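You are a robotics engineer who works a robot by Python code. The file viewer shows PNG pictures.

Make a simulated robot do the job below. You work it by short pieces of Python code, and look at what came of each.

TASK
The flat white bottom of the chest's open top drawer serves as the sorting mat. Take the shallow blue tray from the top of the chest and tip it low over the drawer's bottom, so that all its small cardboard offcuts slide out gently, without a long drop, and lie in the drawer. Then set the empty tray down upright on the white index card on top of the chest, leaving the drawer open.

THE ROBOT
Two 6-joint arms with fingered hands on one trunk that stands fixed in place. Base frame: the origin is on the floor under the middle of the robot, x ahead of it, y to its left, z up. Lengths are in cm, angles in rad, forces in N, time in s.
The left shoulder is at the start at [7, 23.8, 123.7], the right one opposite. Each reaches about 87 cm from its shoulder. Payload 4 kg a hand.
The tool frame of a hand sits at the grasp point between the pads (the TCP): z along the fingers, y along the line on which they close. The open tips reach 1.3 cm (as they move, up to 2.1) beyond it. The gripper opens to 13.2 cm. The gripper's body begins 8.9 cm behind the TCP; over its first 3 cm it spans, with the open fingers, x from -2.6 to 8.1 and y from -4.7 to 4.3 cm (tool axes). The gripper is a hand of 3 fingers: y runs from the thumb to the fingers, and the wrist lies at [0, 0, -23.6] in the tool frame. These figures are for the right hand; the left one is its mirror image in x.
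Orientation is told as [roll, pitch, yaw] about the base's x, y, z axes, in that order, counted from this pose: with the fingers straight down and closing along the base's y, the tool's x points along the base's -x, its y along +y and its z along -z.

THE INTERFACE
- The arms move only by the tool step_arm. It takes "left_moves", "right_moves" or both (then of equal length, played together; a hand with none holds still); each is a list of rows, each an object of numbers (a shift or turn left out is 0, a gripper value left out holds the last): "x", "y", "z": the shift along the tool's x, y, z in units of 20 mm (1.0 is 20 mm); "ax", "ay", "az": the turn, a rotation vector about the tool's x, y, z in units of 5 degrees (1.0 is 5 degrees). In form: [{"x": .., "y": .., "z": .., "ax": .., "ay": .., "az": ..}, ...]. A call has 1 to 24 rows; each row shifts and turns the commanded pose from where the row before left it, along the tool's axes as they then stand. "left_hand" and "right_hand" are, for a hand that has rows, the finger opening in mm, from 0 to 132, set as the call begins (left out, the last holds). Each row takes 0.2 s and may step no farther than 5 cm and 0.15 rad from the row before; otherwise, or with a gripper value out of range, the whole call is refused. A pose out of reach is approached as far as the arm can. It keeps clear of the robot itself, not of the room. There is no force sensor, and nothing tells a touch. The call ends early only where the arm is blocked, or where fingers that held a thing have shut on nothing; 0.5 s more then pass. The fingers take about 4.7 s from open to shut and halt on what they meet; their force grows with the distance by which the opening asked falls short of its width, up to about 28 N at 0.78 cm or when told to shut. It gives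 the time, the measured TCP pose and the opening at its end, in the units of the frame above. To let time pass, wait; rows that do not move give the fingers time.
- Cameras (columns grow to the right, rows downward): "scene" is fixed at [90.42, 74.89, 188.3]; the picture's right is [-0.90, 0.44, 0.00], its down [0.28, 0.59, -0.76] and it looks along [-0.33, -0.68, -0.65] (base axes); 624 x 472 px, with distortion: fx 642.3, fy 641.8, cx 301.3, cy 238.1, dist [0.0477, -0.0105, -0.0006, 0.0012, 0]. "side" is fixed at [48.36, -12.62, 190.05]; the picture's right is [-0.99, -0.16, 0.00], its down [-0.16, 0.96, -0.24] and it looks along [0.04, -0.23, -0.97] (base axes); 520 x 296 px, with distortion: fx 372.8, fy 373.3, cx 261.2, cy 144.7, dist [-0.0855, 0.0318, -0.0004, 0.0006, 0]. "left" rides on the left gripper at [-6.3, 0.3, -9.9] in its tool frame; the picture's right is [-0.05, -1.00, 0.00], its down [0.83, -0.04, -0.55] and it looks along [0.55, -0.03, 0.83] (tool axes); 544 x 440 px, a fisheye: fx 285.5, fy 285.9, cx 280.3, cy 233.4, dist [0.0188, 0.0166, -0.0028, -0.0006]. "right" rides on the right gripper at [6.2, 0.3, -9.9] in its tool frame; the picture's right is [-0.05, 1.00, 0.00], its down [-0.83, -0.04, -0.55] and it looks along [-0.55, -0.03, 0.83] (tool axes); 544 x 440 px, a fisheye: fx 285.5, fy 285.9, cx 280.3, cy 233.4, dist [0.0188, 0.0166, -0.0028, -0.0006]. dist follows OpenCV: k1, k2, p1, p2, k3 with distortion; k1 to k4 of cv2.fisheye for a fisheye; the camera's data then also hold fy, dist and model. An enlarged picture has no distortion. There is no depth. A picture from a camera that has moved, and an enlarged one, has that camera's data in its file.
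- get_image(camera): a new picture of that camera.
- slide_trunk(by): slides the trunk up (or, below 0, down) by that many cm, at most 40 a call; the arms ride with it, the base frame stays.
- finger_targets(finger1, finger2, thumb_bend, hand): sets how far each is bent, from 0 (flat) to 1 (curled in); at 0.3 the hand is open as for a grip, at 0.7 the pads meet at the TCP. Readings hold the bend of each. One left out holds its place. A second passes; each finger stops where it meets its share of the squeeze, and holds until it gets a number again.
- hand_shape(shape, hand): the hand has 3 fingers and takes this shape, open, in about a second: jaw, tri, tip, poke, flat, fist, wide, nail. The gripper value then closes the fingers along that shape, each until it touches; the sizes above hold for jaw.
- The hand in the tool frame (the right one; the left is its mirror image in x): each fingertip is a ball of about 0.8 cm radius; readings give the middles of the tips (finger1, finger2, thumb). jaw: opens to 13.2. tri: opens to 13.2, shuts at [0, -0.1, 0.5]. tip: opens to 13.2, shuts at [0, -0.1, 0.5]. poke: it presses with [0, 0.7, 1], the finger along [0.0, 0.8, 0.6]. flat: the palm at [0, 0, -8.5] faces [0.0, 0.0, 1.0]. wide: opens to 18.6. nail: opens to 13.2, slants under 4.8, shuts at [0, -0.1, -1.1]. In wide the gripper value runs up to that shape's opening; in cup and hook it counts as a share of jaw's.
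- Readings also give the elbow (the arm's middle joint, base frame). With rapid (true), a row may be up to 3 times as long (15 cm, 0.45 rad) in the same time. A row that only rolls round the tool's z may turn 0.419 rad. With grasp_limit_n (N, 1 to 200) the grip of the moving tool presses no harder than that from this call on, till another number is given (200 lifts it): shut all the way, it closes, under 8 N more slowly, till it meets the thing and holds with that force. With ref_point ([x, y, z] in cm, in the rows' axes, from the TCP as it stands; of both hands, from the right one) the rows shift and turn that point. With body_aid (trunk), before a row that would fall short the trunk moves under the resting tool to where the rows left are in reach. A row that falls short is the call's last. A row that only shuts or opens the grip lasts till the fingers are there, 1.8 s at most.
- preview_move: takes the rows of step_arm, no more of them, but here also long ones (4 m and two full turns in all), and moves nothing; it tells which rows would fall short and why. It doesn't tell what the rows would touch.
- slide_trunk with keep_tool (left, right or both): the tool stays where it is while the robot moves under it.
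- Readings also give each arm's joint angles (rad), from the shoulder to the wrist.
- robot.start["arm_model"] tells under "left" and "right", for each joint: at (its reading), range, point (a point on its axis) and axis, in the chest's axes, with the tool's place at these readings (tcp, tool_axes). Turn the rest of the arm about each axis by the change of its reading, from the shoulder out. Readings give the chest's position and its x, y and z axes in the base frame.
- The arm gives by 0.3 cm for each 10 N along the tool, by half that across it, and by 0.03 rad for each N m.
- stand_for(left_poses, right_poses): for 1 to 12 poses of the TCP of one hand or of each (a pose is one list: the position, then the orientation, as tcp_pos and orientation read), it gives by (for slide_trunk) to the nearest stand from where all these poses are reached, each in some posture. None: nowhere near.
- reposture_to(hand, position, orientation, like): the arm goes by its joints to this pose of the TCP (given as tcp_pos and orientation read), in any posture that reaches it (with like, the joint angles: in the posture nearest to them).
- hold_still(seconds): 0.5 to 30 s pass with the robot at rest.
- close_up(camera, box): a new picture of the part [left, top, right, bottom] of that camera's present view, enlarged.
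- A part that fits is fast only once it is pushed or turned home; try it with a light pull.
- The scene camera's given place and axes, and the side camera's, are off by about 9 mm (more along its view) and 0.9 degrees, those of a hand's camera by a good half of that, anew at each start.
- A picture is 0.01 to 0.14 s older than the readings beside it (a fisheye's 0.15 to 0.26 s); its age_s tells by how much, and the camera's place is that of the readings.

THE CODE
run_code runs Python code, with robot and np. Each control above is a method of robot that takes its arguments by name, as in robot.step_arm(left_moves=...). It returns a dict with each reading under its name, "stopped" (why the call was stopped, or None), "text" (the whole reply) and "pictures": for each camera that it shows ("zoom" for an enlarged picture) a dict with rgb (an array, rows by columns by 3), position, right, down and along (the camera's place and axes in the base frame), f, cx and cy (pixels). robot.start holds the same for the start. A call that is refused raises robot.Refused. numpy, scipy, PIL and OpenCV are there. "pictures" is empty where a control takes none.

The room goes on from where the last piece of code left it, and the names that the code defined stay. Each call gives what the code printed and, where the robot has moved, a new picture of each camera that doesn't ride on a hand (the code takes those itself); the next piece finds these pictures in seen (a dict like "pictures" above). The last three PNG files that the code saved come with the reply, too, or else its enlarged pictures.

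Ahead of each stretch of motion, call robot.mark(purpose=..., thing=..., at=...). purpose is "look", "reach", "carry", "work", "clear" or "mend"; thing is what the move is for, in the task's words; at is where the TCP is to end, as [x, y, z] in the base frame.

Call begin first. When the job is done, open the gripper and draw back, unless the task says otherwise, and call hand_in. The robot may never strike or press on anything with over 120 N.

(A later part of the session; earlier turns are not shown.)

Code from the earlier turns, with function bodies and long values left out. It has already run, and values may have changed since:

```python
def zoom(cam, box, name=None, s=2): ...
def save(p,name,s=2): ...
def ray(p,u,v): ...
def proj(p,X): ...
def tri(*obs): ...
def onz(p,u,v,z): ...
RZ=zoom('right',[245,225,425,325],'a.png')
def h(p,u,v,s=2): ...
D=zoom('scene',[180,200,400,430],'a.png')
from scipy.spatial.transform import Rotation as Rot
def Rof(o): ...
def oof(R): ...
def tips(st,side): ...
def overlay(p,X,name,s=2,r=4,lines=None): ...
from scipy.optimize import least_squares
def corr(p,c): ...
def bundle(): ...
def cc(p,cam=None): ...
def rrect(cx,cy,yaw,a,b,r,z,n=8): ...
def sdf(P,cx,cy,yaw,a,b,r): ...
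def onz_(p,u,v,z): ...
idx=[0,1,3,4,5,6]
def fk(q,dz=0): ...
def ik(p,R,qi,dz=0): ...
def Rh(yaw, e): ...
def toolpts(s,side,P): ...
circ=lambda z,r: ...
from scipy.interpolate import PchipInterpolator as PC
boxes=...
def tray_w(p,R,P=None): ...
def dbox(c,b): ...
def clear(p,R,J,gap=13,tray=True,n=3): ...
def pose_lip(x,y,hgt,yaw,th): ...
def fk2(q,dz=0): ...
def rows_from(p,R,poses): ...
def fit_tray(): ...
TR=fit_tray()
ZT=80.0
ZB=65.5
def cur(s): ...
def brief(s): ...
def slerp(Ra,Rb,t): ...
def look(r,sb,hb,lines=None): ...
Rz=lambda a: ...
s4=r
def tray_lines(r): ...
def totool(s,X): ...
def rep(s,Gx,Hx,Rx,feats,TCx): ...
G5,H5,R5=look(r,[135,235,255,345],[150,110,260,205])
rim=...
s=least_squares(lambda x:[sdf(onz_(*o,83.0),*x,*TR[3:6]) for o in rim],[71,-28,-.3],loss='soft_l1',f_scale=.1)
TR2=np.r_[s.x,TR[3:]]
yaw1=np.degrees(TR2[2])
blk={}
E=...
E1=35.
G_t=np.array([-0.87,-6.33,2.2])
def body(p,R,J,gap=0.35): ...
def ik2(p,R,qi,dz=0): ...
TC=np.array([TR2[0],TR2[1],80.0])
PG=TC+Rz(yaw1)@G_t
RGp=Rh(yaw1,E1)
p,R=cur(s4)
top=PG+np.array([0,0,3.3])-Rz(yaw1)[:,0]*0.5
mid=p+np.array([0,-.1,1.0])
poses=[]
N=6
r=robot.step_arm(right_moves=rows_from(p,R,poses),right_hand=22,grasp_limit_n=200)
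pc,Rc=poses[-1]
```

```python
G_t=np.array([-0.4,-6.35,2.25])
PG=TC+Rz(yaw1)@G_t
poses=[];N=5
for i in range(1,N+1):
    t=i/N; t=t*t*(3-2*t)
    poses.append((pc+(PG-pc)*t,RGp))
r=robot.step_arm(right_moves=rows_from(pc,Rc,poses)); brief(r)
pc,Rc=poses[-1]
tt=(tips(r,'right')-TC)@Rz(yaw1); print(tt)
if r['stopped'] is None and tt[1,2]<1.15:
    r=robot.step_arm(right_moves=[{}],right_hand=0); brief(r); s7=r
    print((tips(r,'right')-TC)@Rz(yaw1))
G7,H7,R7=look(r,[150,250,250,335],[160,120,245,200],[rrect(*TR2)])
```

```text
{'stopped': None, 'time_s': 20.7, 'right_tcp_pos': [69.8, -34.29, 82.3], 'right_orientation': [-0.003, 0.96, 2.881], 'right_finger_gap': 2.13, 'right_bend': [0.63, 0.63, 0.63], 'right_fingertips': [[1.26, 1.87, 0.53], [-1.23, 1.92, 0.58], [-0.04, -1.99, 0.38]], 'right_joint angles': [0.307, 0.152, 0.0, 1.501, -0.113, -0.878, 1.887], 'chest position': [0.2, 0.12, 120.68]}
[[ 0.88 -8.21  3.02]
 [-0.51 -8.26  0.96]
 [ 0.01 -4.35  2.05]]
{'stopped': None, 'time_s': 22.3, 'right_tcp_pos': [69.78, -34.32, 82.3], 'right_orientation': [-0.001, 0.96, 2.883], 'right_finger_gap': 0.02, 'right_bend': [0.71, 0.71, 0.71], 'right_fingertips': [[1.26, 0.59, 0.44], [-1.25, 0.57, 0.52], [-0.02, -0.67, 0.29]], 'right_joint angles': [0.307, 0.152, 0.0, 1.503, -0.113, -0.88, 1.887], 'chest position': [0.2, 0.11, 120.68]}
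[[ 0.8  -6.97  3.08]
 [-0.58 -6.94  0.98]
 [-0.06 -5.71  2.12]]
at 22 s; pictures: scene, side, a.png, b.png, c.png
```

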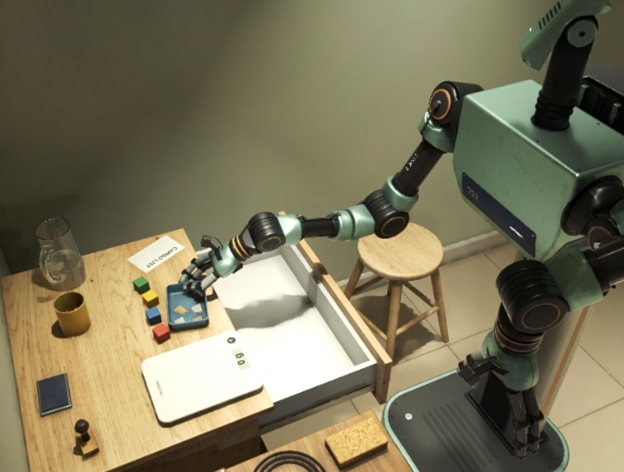

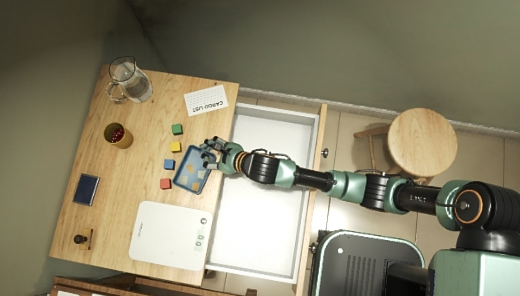

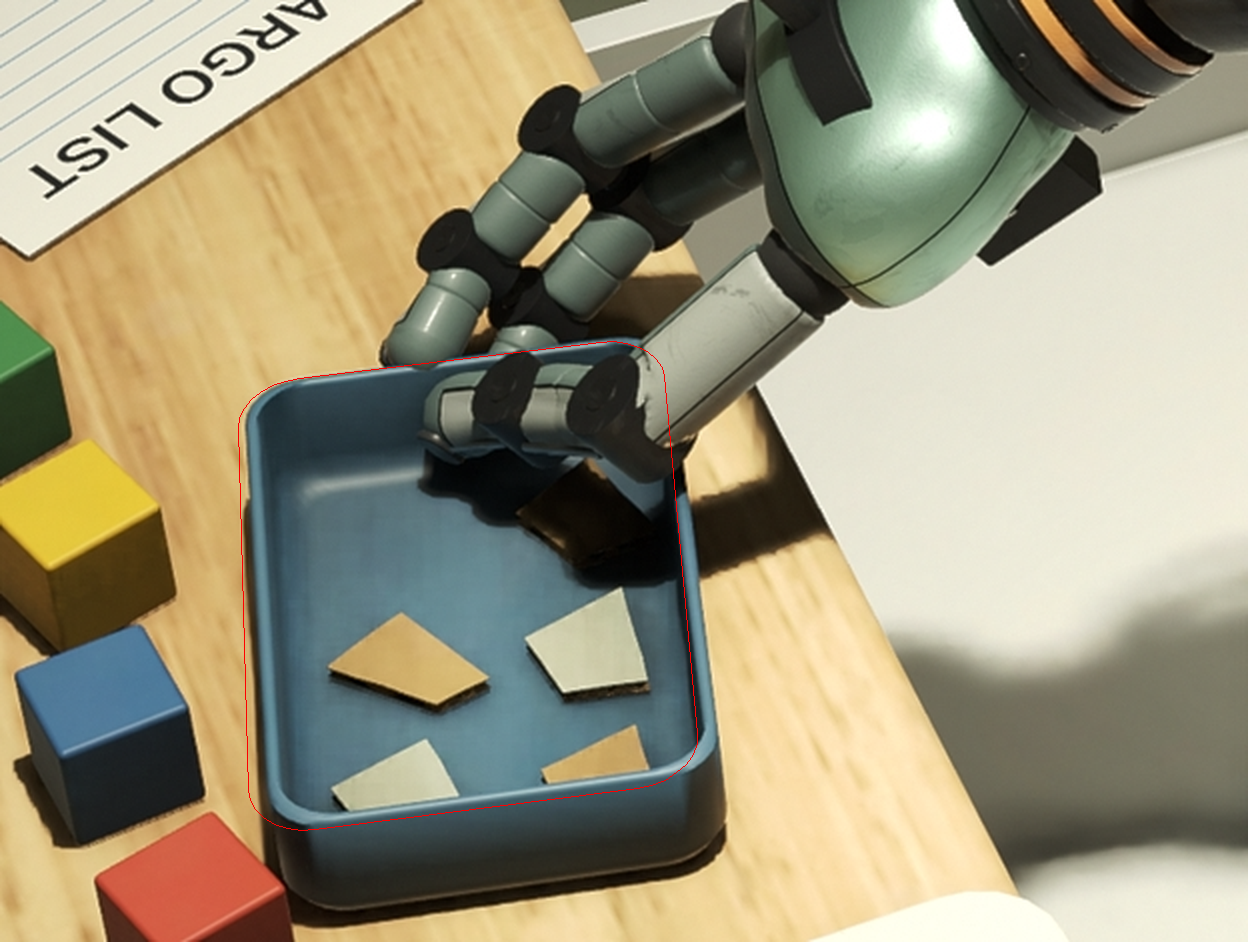

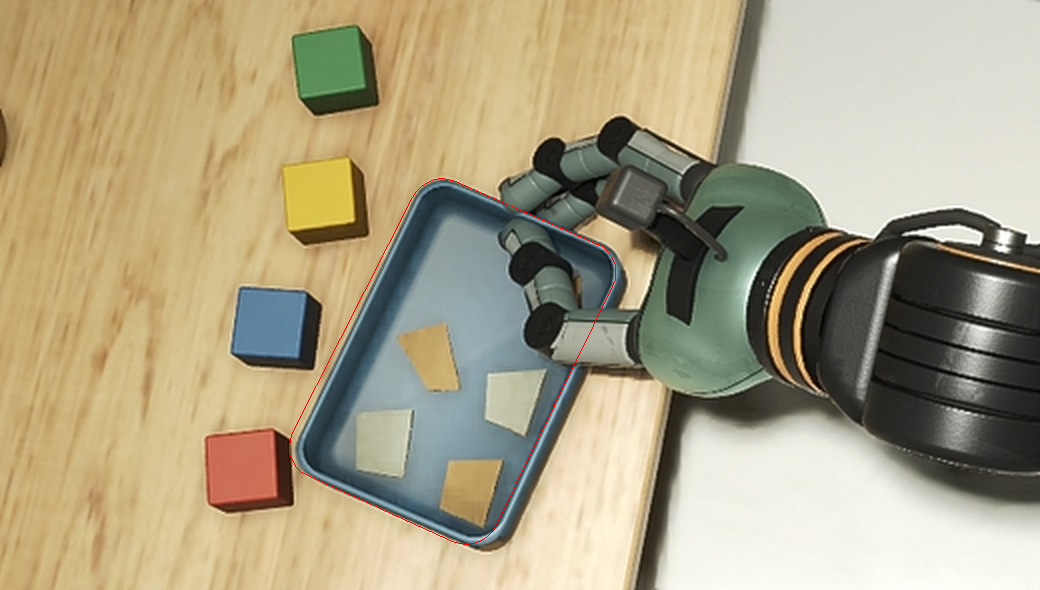

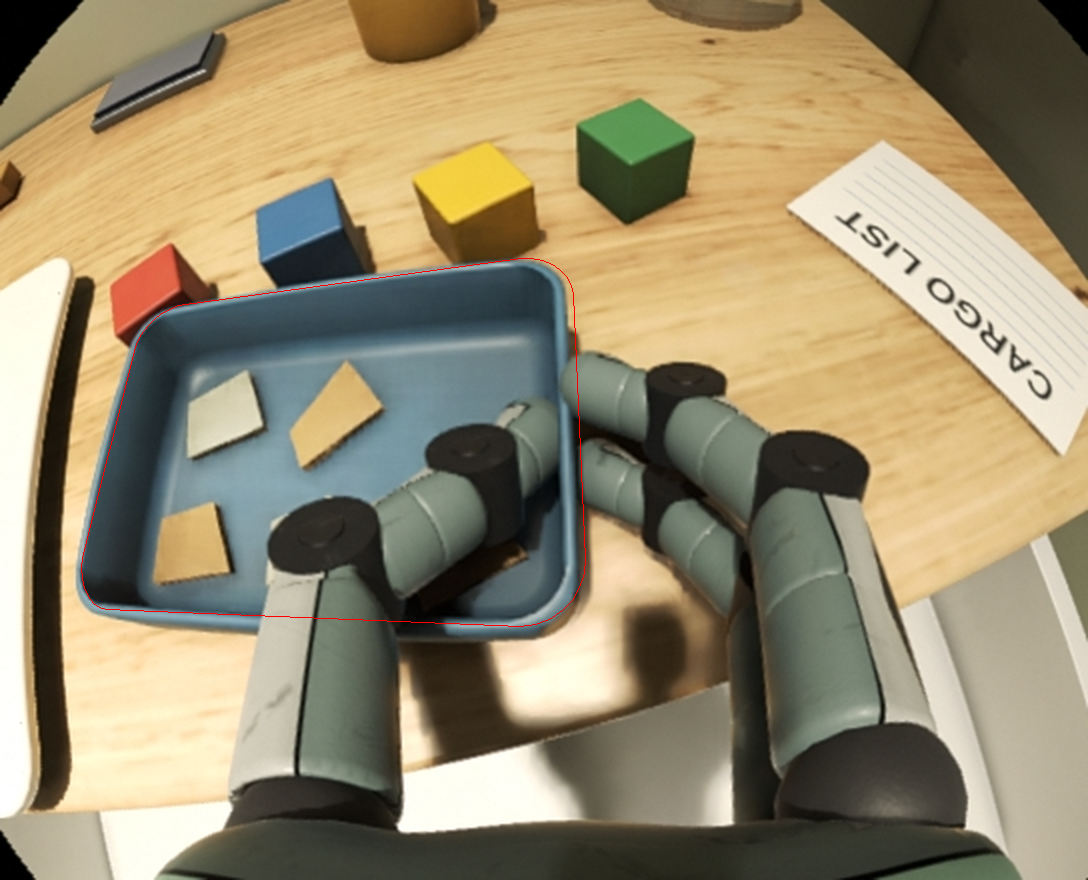

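```python
G_t=np.array([-0.15,-6.4,2.25])
robot.mark(purpose='carry',thing='shallow blue tray',at=[51.5,-30,75])
poses=[(pc+np.array(d),Rc) for d in ([0,0,.25],[-.15,0,.9],[-.4,0,1.6],[-.6,0,2.0])]
r=robot.step_arm(right_moves=rows_from(pc,Rc,poses)); brief(r); s8=r
pc,Rc=poses[-1]
G8,H8,R8=look(r,[150,245,250,330],[160,120,245,200],tray_lines(r))
```

```text
{'stopped': None, 'time_s': 23.5, 'right_tcp_pos': [69.12, -34.29, 84.27], 'right_orientation': [-0.001, 0.96, 2.883], 'right_finger_gap': 0.02, 'right_bend': [0.71, 0.71, 0.71], 'right_fingertips': [[1.26, 0.59, 0.44], [-1.25, 0.57, 0.52], [-0.02, -0.67, 0.29]], 'right_joint angles': [0.298, 0.161, 0.0, 1.574, -0.101, -0.944, 1.878], 'chest position': [0.2, 0.11, 120.68]}
at 24 s; pictures: scene, side, a.png, b.png, c.png
```

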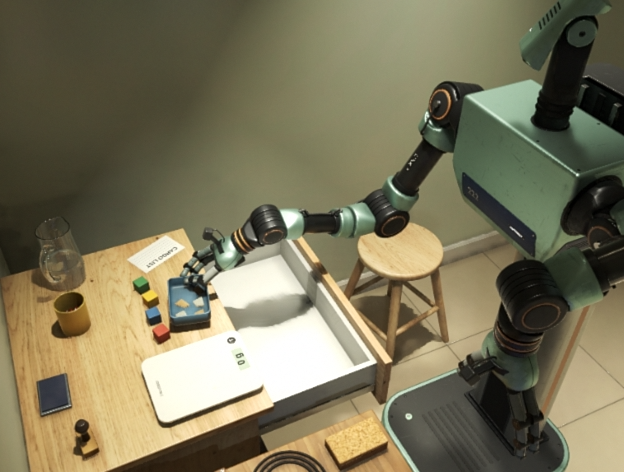

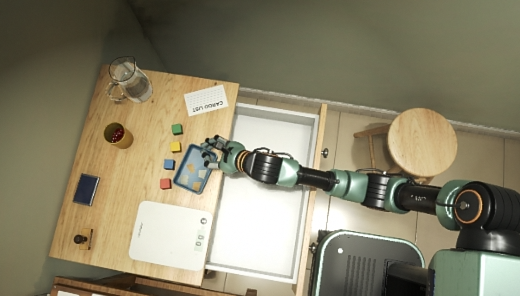

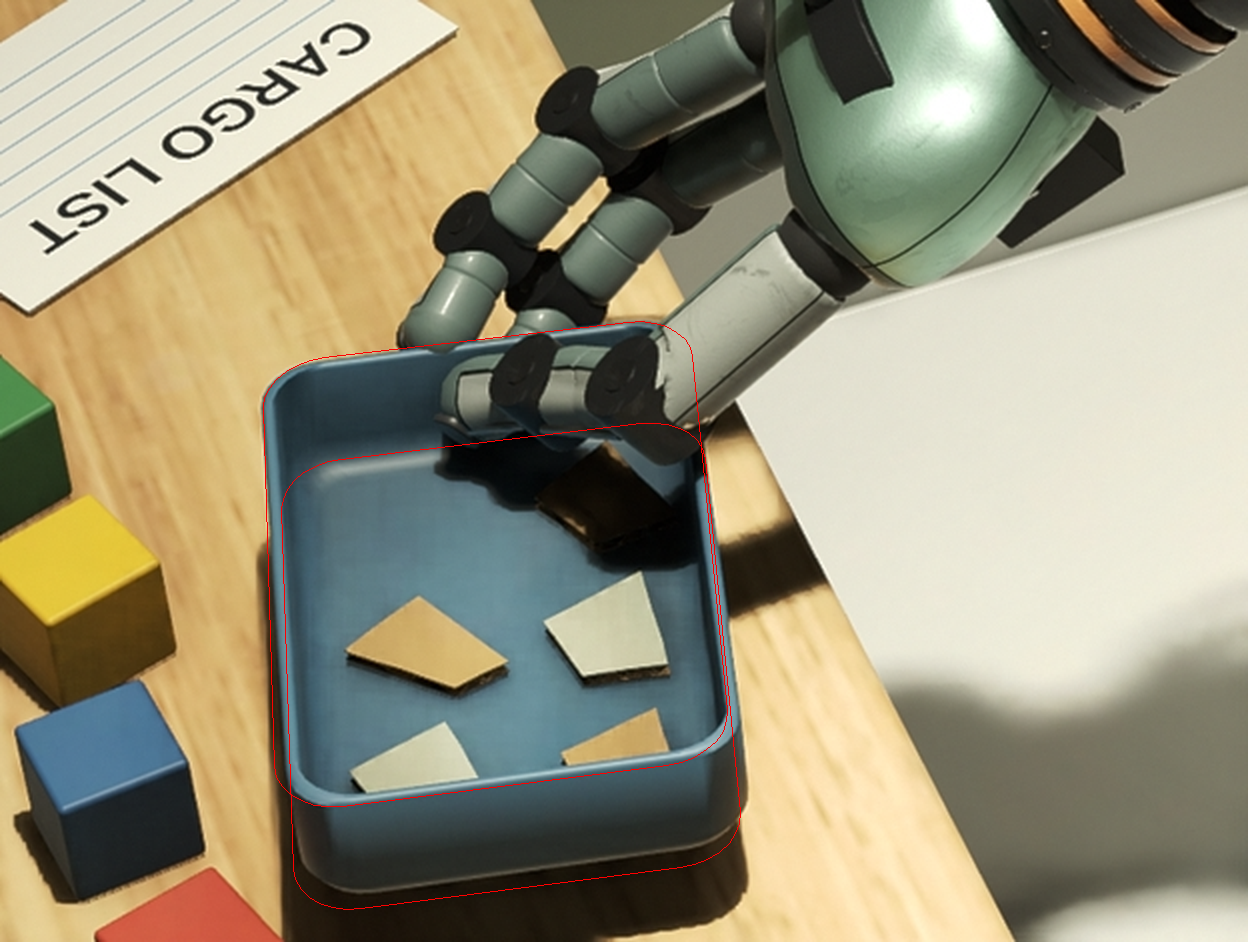

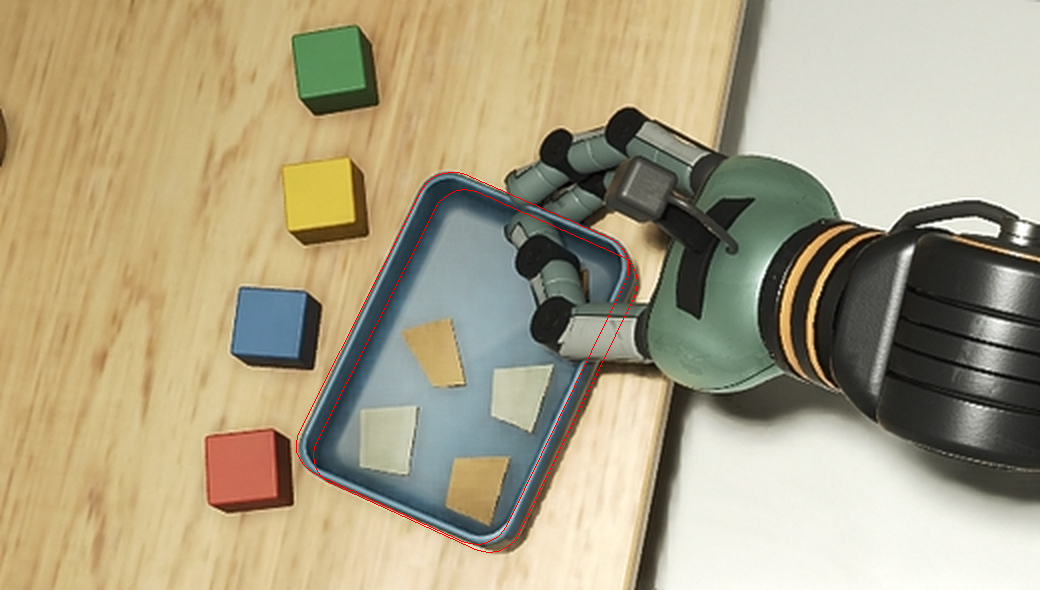

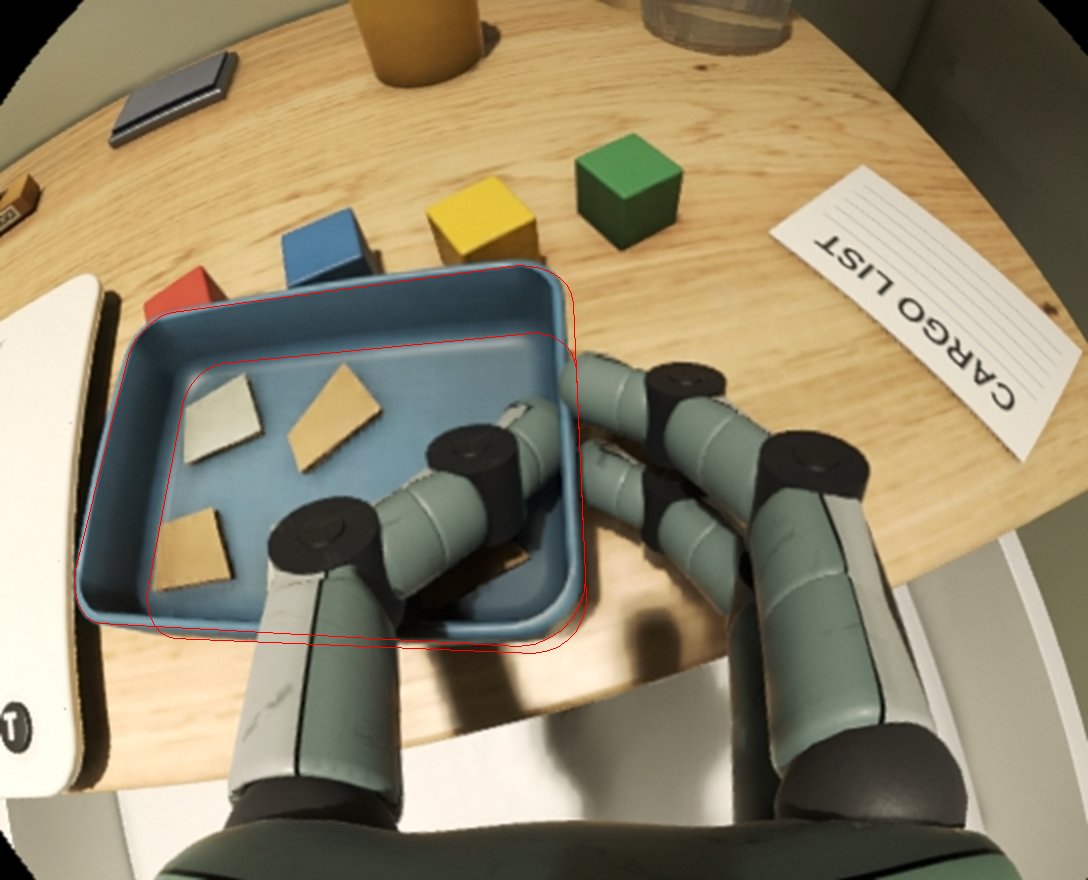

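```python
def key_c(c,yaw,th):
    R=Rh(yaw,E1+th); c0=tray_w(np.zeros(3),R,[[0,0,0]])[0]; return np.r_[np.array(c)-c0,yaw,th]
def key_l(x,y,hh,yaw,th): return np.r_[pose_lip(x,y,hh,yaw,th)[0],yaw,th]
from scipy.interpolate import CubicHermiteSpline
def spline(ts,keys,ease=(True,True)):
    keys=np.array(keys,float); d=PC(ts,keys).derivative()(ts)
    if ease[0]: d[0]=0
    if ease[1]: d[-1]=0
    return CubicHermiteSpline(ts,keys,d)(np.arange(1,ts[-1]+1))
def toposes(K): return [(k[:3].copy(),Rh(k[3],E1+k[4])) for k in K]
def check(K,q,p,R,dz=-3,show=True):
    for k,(a,b) in zip(K,toposes(K)):
        q,e,J=ik2(a,b,q,dz)
        if show: print(k.round(1),'step',round(np.linalg.norm(a-p),1),round(Rot.from_matrix(R.T@b).magnitude(),3),q[idx],round(e,1),clear(a,b,J,gap=.35))
        p,R=a,b
    return q
k0=np.r_[pc,yaw1,0]
K1=spline([0,6,11,16,23],[k0,key_c((62,-27.5,83),0,0),key_c((52.5,-26.5,80.5),21,2),key_c((48.8,-26,74),35,16),key_l(51.2,-22.5,2.0,47,45)])
q=check(K1,np.array(s8['right_joint angles']),pc,Rc)
K2=spline([0,4,9,13,18,24],[K1[-1],key_l(49.6,-25.3,1.7,57,58),key_l(48.2,-30.5,1.6,70,80),key_l(47.8,-34.5,1.5,78,94),key_l(47.6,-38,1.5,84,106),key_l(47.6,-40.5,1.5,87,116)])
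print(); q=check(K2,q,*toposes(K1)[-1])
print(robot.preview_move(right_moves=rows_from(pc,Rc,toposes(K1)[::2]+toposes(K2)[1::2]))['text'])
```

```text
[ 68.7 -34.3  84.3 -14.1   0. ] step 0.4 0.011 [ 0.29  0.17  1.58 -0.08 -0.94  1.86] 0.0 [('tray-red', 1.5), ('tray-top', 2.1), ('finger-top', 2.2)]
[ 67.8 -34.2  84.5 -12.3   0. ] step 1.0 0.031 [ 0.26  0.19  1.62 -0.03 -0.95  1.84] 0.0 [('tray-top', 2.3), ('finger-top', 2.4), ('tray-red', 2.7)]
[ 66.4 -34.2  84.8  -9.7   0. ] step 1.4 0.045 [ 0.22  0.23  1.68  0.04 -0.96  1.8 ] 0.0 [('tray-top', 2.5), ('finger-top', 2.6), ('tray-scale', 3.5)]
[ 64.9 -34.1  85.   -6.6   0. ] step 1.6 0.054 [ 0.16  0.28  1.75  0.12 -0.96  1.76] 0.0 [('tray-top', 2.7), ('finger-top', 2.9), ('tray-scale', 3.6)]
[ 63.3 -34.   85.2  -3.3   0. ] step 1.6 0.058 [ 0.11  0.34  1.81  0.21 -0.95  1.73] 0.0 [('tray-top', 2.9), ('finger-top', 3.1), ('tray-scale', 4.0)]
[ 61.8 -33.9  85.2   0.    0. ] step 1.4 0.057 [ 0.06  0.4   1.85  0.3  -0.94  1.7 ] 0.0 [('tray-top', 3.0), ('finger-top', 3.6), ('tray-scale', 3.7)]
[ 60.4 -33.7  85.1   3.6   0.1] step 1.5 0.064 [ 0.01  0.46  1.89  0.4  -0.91  1.67] 0.0 [('tray-top', 2.8), ('tray-scale', 3.4), ('finger-top', 4.2)]
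[ 58.7 -33.5  84.7   8.    0.4] step 1.7 0.077 [-0.05  0.54  1.91  0.51 -0.87  1.62] 0.0 [('tray-top', 2.5), ('tray-scale', 4.0), ('finger-top', 5.2)]
[ 57.  -33.2  84.2  12.7   0.8] step 1.8 0.082 [-0.1   0.61  1.93  0.63 -0.82  1.55] 0.0 [('tray-top', 2.9), ('tray-scale', 5.8), ('finger-top', 6.2)]
[ 55.6 -32.8  83.5  17.2   1.3] step 1.6 0.079 [-0.14  0.67  1.93  0.75 -0.78  1.46] 0.0 [('tray-top', 4.0), ('finger-top', 6.9), ('tray-scale', 7.6)]
[ 54.7 -32.5  82.8  21.    2. ] step 1.2 0.068 [-0.16  0.7   1.92  0.86 -0.76  1.36] 0.0 [('tray-top', 5.0), ('finger-top', 7.3), ('tray-scale', 9.1)]
[ 54.2 -32.2  81.7  24.3   3.4] step 1.2 0.062 [-0.16  0.7   1.89  0.93 -0.78  1.26] 0.0 [('tray-top', 5.7), ('finger-top', 7.4), ('tray-front', 9.1)]
[ 53.6 -31.9  80.3  27.3   5.8] step 1.6 0.069 [-0.14  0.67  1.86  0.97 -0.84  1.16] 0.0 [('tray-top', 6.2), ('finger-top', 7.5), ('tray-frontin', 7.6)]
[ 53.2 -31.5  78.7  30.1   9. ] step 1.7 0.074 [-0.11  0.64  1.82  0.98 -0.92  1.09] 0.0 [('tray-frontin', 6.2), ('tray-top', 6.7), ('tray-front', 6.8)]
[ 53.  -31.2  77.3  32.7  12.5] step 1.5 0.076 [-0.08  0.6   1.78  0.96 -1.01  1.03] 0.0 [('tray-frontin', 5.0), ('tray-front', 6.0), ('tray-top', 7.1)]
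[ 52.9 -31.   76.2  35.   16. ] step 1.1 0.072 [-0.03  0.56  1.74  0.92 -1.1   0.98] 0.0 [('tray-frontin', 4.4), ('tray-front', 5.6), ('tray-bottom', 7.3)]
[ 52.9 -30.7  75.4  37.2  20. ] step 0.8 0.081 [ 0.02  0.52  1.71  0.87 -1.2   0.95] 0.0 [('tray-frontin', 4.0), ('tray-front', 5.2), ('tray-bottom', 6.2)]
[ 52.9 -30.5  74.6  39.6  25.1] step 0.8 0.098 [ 0.08  0.46  1.67  0.78 -1.32  0.91] 0.0 [('tray-frontin', 3.7), ('tray-front', 5.0), ('tray-bottom', 5.1)]
[ 53.  -30.2  73.9  41.8  30.7] step 0.8 0.104 [ 0.15  0.4   1.62  0.68 -1.44  0.87] 0.0 [('tray-frontin', 3.5), ('tray-bottom', 4.1), ('tray-front', 4.8)]
[ 53.1 -30.   73.3  43.9  36. ] step 0.7 0.1 [ 0.21  0.34  1.57  0.56 -1.54  0.83] 0.0 [('tray-bottom', 3.3), ('tray-frontin', 3.4), ('tray-front', 4.7)]
[ 53.2 -29.8  72.8  45.5  40.6] step 0.5 0.085 [ 0.26  0.28  1.53  0.46 -1.61  0.79] 0.0 [('tray-bottom', 2.6), ('tray-frontin', 3.4), ('tray-front', 4.6)]
[ 53.3 -29.7  72.5  46.6  43.8] step 0.3 0.059 [ 0.29  0.25  1.49  0.39 -1.65  0.76] 0.0 [('tray-bottom', 2.2), ('tray-frontin', 3.4), ('tray-front', 4.6)]
[ 53.3 -29.7  72.4  47.   45. ] step 0.1 0.022 [ 0.3   0.24  1.48  0.36 -1.66  0.75] 0.0 [('tray-bottom', 2.0), ('tray-frontin', 3.4), ('tray-front', 4.6)]

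[ 53.3 -29.8  72.4  48.1  46.3] step 0.2 0.03 [ 0.32  0.23  1.46  0.34 -1.68  0.72] 0.0 [('tray-bottom', 2.0), ('tray-frontin', 3.3), ('tray-front', 4.6)]
[ 53.3 -30.3  72.4  50.7  49.6] step 0.4 0.074 [ 0.35  0.21  1.43  0.28 -1.72  0.67] 0.0 [('tray-bottom', 1.9), ('tray-frontin', 3.1), ('tray-front', 4.4)]
[ 53.3 -30.8  72.4  54.   53.9] step 0.6 0.093 [ 0.38  0.18  1.38  0.19 -1.76  0.6 ] 0.0 [('tray-bottom', 1.8), ('tray-frontin', 3.0), ('tray-front', 4.2)]
[ 53.3 -31.4  72.3  57.   58. ] step 0.5 0.089 [ 0.42  0.16  1.34  0.1  -1.78  0.53] 0.0 [('tray-bottom', 1.7), ('tray-frontin', 2.8), ('tray-front', 4.1)]
[ 53.3 -31.9  72.3  59.6  62. ] step 0.5 0.084 [ 0.44  0.13  1.3   0.01 -1.8   0.47] 0.0 [('tray-bottom', 1.6), ('tray-frontin', 2.7), ('tray-front', 4.0)]
[ 53.4 -32.4  72.3  62.3  66.6] step 0.6 0.092 [ 0.47  0.1   1.25 -0.1  -1.81  0.42] 0.0 [('tray-bottom', 1.6), ('tray-frontin', 2.7), ('tray-front', 3.9)]
[ 53.5 -33.   72.2  65.   71.2] step 0.6 0.094 [ 0.49  0.07  1.2  -0.2  -1.8   0.36] 0.0 [('tray-bottom', 1.6), ('tray-frontin', 2.7), ('tray-front', 4.0)]
[ 53.6 -33.6  72.1  67.6  75.8] step 0.6 0.092 [ 0.51  0.04  1.16 -0.31 -1.79  0.32] 0.0 [('tray-bottom', 1.6), ('tray-frontin', 2.8), ('tray-front', 4.1)]
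[ 53.7 -34.1  72.1  70.   80. ] step 0.6 0.084 [ 0.52  0.02  1.12 -0.4  -1.77  0.28] 0.0 [('tray-bottom', 1.6), ('tray-frontin', 2.9), ('palm-top', 3.9)]
[ 53.8 -34.7  72.   72.2  83.8] step 0.6 0.077 [ 0.53  0.    1.08 -0.48 -1.75  0.26] 0.0 [('tray-bottom', 1.6), ('tray-frontin', 3.0), ('palm-top', 3.6)]
[ 53.9 -35.2  71.8  74.4  87.5] step 0.6 0.074 [ 0.53 -0.02  1.04 -0.56 -1.72  0.24] 0.0 [('tray-bottom', 1.6), ('tray-frontin', 3.1), ('palm-top', 3.4)]
[ 53.9 -35.8  71.7  76.3  90.9] step 0.5 0.069 [ 0.53 -0.03  1.01 -0.63 -1.7   0.22] 0.0 [('tray-bottom', 1.6), ('tray-frontin', 3.1), ('palm-top', 3.3)]
[ 54.  -36.2  71.7  78.   94. ] step 0.5 0.061 [ 0.53 -0.04  0.99 -0.7  -1.67  0.21] 0.0 [('tray-bottom', 1.5), ('tray-frontin', 3.1), ('palm-top', 3.3)]
[ 54.  -36.7  71.7  79.5  96.8] step 0.4 0.055 [ 0.53 -0.05  0.97 -0.76 -1.65  0.21] 0.0 [('tray-bottom', 1.5), ('tray-frontin', 3.1), ('palm-top', 3.4)]
[ 54.  -37.1  71.7  80.9  99.3] step 0.4 0.051 [ 0.52 -0.06  0.95 -0.81 -1.64  0.21] 0.0 [('tray-bottom', 1.5), ('tray-frontin', 3.1), ('palm-top', 3.5)]
[ 54.  -37.5  71.7  82.1 101.7] step 0.4 0.047 [ 0.52 -0.06  0.93 -0.86 -1.62  0.21] 0.0 [('tray-bottom', 1.5), ('tray-frontin', 3.1), ('palm-top', 3.6)]
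[ 54.  -37.8  71.7  83.2 103.9] step 0.3 0.043 [ 0.52 -0.07  0.92 -0.9  -1.6   0.21] 0.0 [('tray-bottom', 1.5), ('tray-frontin', 3.1), ('palm-top', 3.7)]
[ 54.  -38.1  71.7  84.  106. ] step 0.3 0.039 [ 0.52 -0.07  0.89 -0.94 -1.59  0.22] 0.0 [('tray-bottom', 1.5), ('tray-frontin', 3.1), ('palm-top', 3.8)]
[ 54.  -38.4  71.7  84.7 108.1] step 0.3 0.039 [ 0.52 -0.08  0.87 -0.98 -1.57  0.23] 0.0 [('tray-bottom', 1.5), ('tray-frontin', 3.1), ('palm-top', 3.9)]
[ 54.  -38.7  71.6  85.4 110.4] step 0.3 0.041 [ 0.52 -0.08  0.84 -1.02 -1.56  0.25] 0.0 [('tray-bottom', 1.5), ('tray-frontin', 3.2), ('wrist-scale', 3.7)]
[ 54.  -39.   71.6  86.  112.5] step 0.3 0.039 [ 0.53 -0.08  0.8  -1.07 -1.55  0.27] 0.0 [('tray-bottom', 1.5), ('tray-frontin', 3.2), ('wrist-scale', 3.6)]
[ 54.1 -39.2  71.5  86.5 114.3] step 0.2 0.033 [ 0.53 -0.09  0.77 -1.1  -1.54  0.29] 0.0 [('tray-bottom', 1.5), ('tray-frontin', 3.2), ('wrist-scale', 3.6)]
[ 54.1 -39.4  71.5  86.9 115.5] step 0.2 0.023 [ 0.54 -0.09  0.75 -1.12 -1.53  0.31] 0.0 [('tray-bottom', 1.5), ('tray-frontin', 3.2), ('wrist-scale', 3.6)]
[ 54.1 -39.5  71.5  87.  116. ] step 0.1 0.008 [ 0.54 -0.09  0.74 -1.13 -1.53  0.31] 0.0 [('tray-bottom', 1.5), ('tray-frontin', 3.2), ('wrist-scale', 3.6)]
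every row is in reach
right fingertips at the last pose, as now bent (base frame): [[54.7, -39.3, 70.2], [54.7, -40.6, 72.3], [53.4, -39.7, 71.3]]
at 24 s; pictures: scene, side
```

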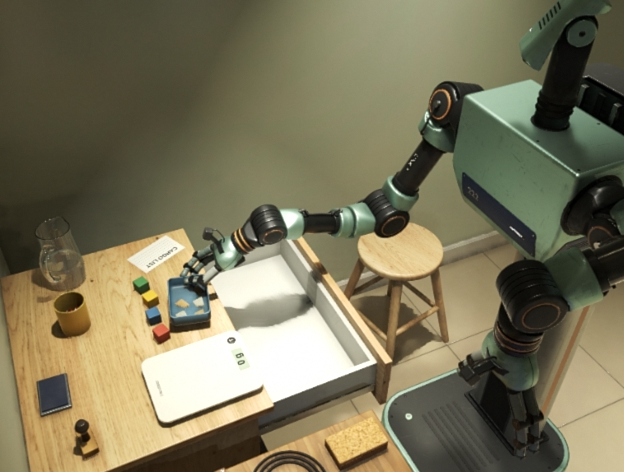

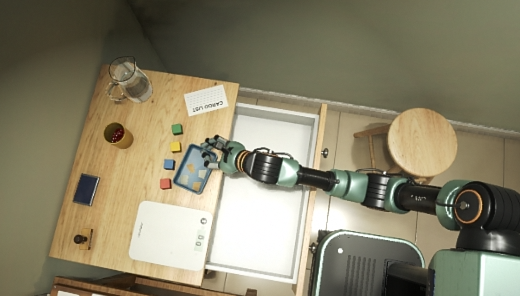

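```python
robot.mark(purpose='carry',thing='shallow blue tray',at=[float(v) for v in K1[-1][:3]])
poses=toposes(K1)
r=robot.step_arm(right_moves=rows_from(pc,Rc,poses)); brief(r); s9=r
pc,Rc=poses[-1]; print(pc,oof(Rc))
G9,H9,R9=look(r,[210,240,360,380],[215,110,330,230],tray_lines(r))
```

```text
{'stopped': None, 'time_s': 28.6, 'right_tcp_pos': [53.26, -29.77, 72.49], 'right_orientation': [-0.001, 0.174, -2.322], 'right_finger_gap': 0.02, 'right_bend': [0.71, 0.71, 0.71], 'right_fingertips': [[1.26, 0.59, 0.44], [-1.25, 0.57, 0.52], [-0.02, -0.67, 0.29]], 'right_joint angles': [0.295, 0.241, 0.0, 1.496, 0.368, -1.672, 0.754], 'chest position': [0.19, 0.09, 120.68]}
[ 53.28 -29.66  72.38] [-0.    0.17 -2.32]
at 29 s; pictures: scene, side, a.png, b.png, c.png
```

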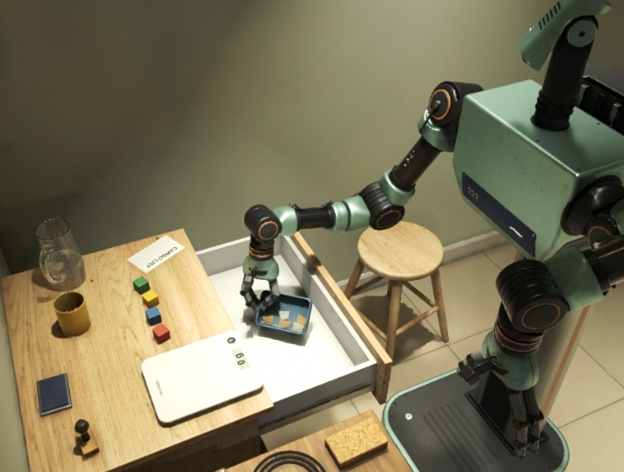

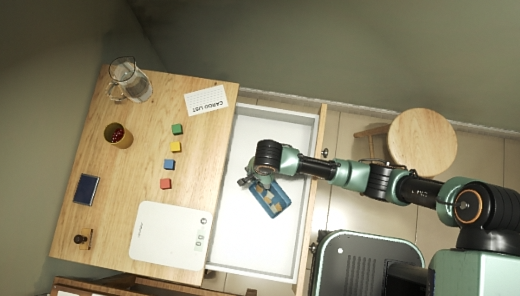

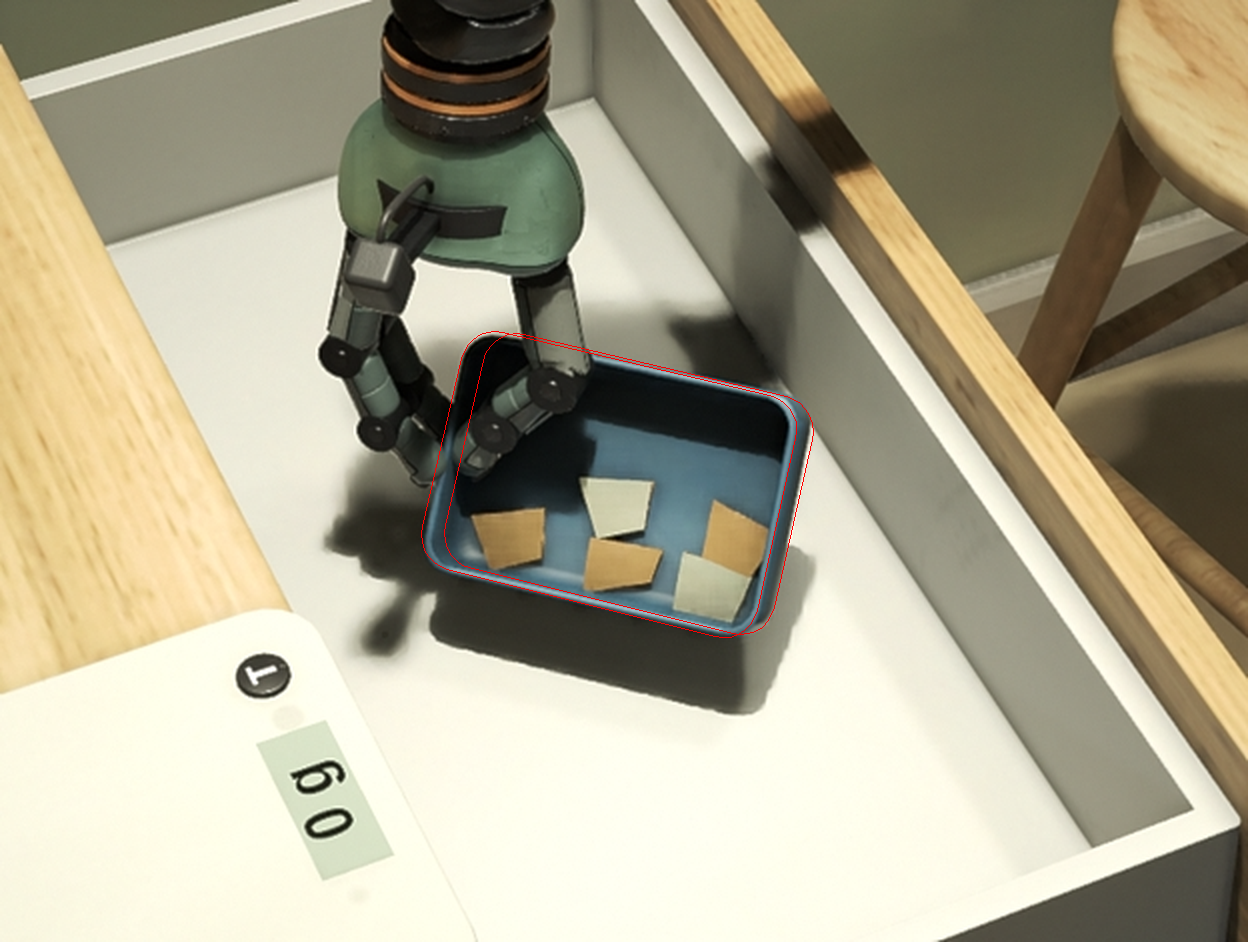

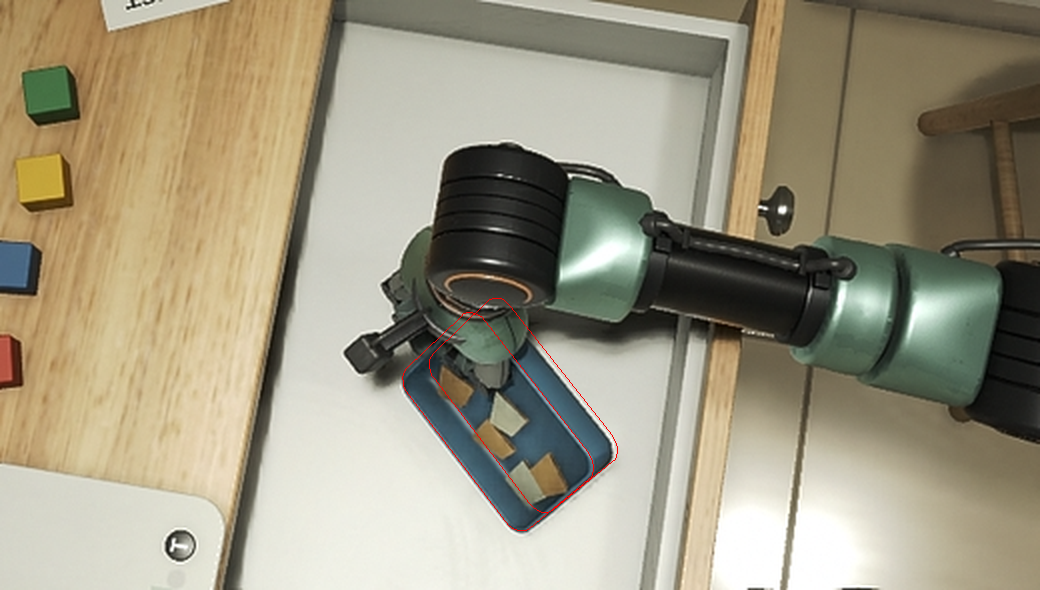

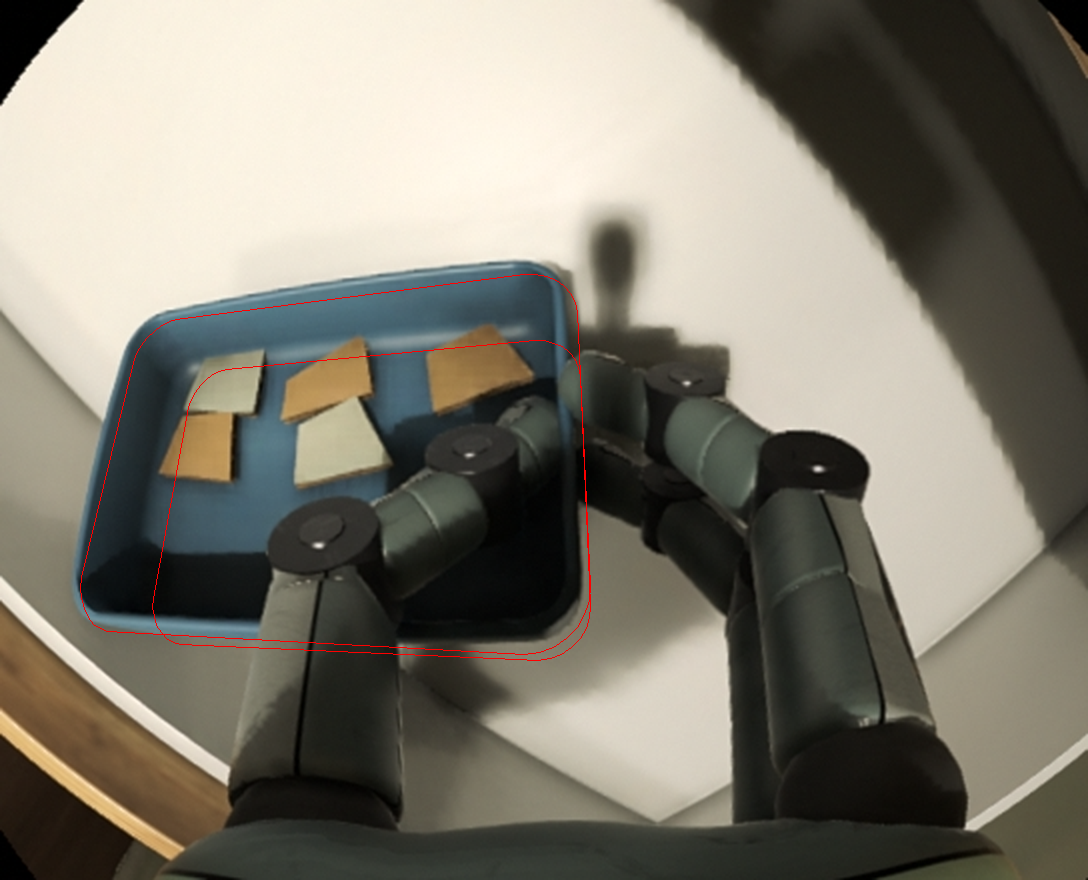

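```python
X,e=tri(h(cc(R9),660,822),h(cc(G9),594,98),h(cc(E if isinstance(E,dict) else H9),*((728,362) if isinstance(E,dict) else (710,78)))); print('corner',X,e)
X2,e2=tri(h(cc(R9),613,243),h(cc(G9),381,637)); print('shadow',X2,e2)
assert abs(X[2]-ZB)<0.7
robot.mark(purpose='work',thing='shallow blue tray',at=[float(v) for v in K2[-1][:3]])
poses=toposes(K2)
r=robot.step_arm(right_moves=rows_from(pc,Rc,poses)); brief(r); s10=r
pc,Rc=poses[-1]; print(pc,oof(Rc))
G10,H10,R10=look(r,[210,240,380,390],[215,100,340,250])
```

```text
corner [ 37.73 -52.32  65.36] [0.12, 0.1, 0.06]
shadow [ 57.25 -27.51  65.74] [0.04, 0.04]
{'stopped': None, 'time_s': 33.8, 'right_tcp_pos': [54.1, -39.43, 71.68], 'right_orientation': [-0.001, -1.06, -1.62], 'right_finger_gap': 0.02, 'right_bend': [0.71, 0.71, 0.71], 'right_fingertips': [[1.26, 0.59, 0.44], [-1.25, 0.57, 0.52], [-0.02, -0.67, 0.29]], 'right_joint angles': [0.513, -0.086, 0.0, 0.794, -1.126, -1.539, 0.283], 'chest position': [0.21, 0.15, 120.68]}
[ 54.06 -39.47  71.51] [ 0.   -1.06 -1.62]
at 34 s; pictures: scene, side, a.png, b.png, c.png
```

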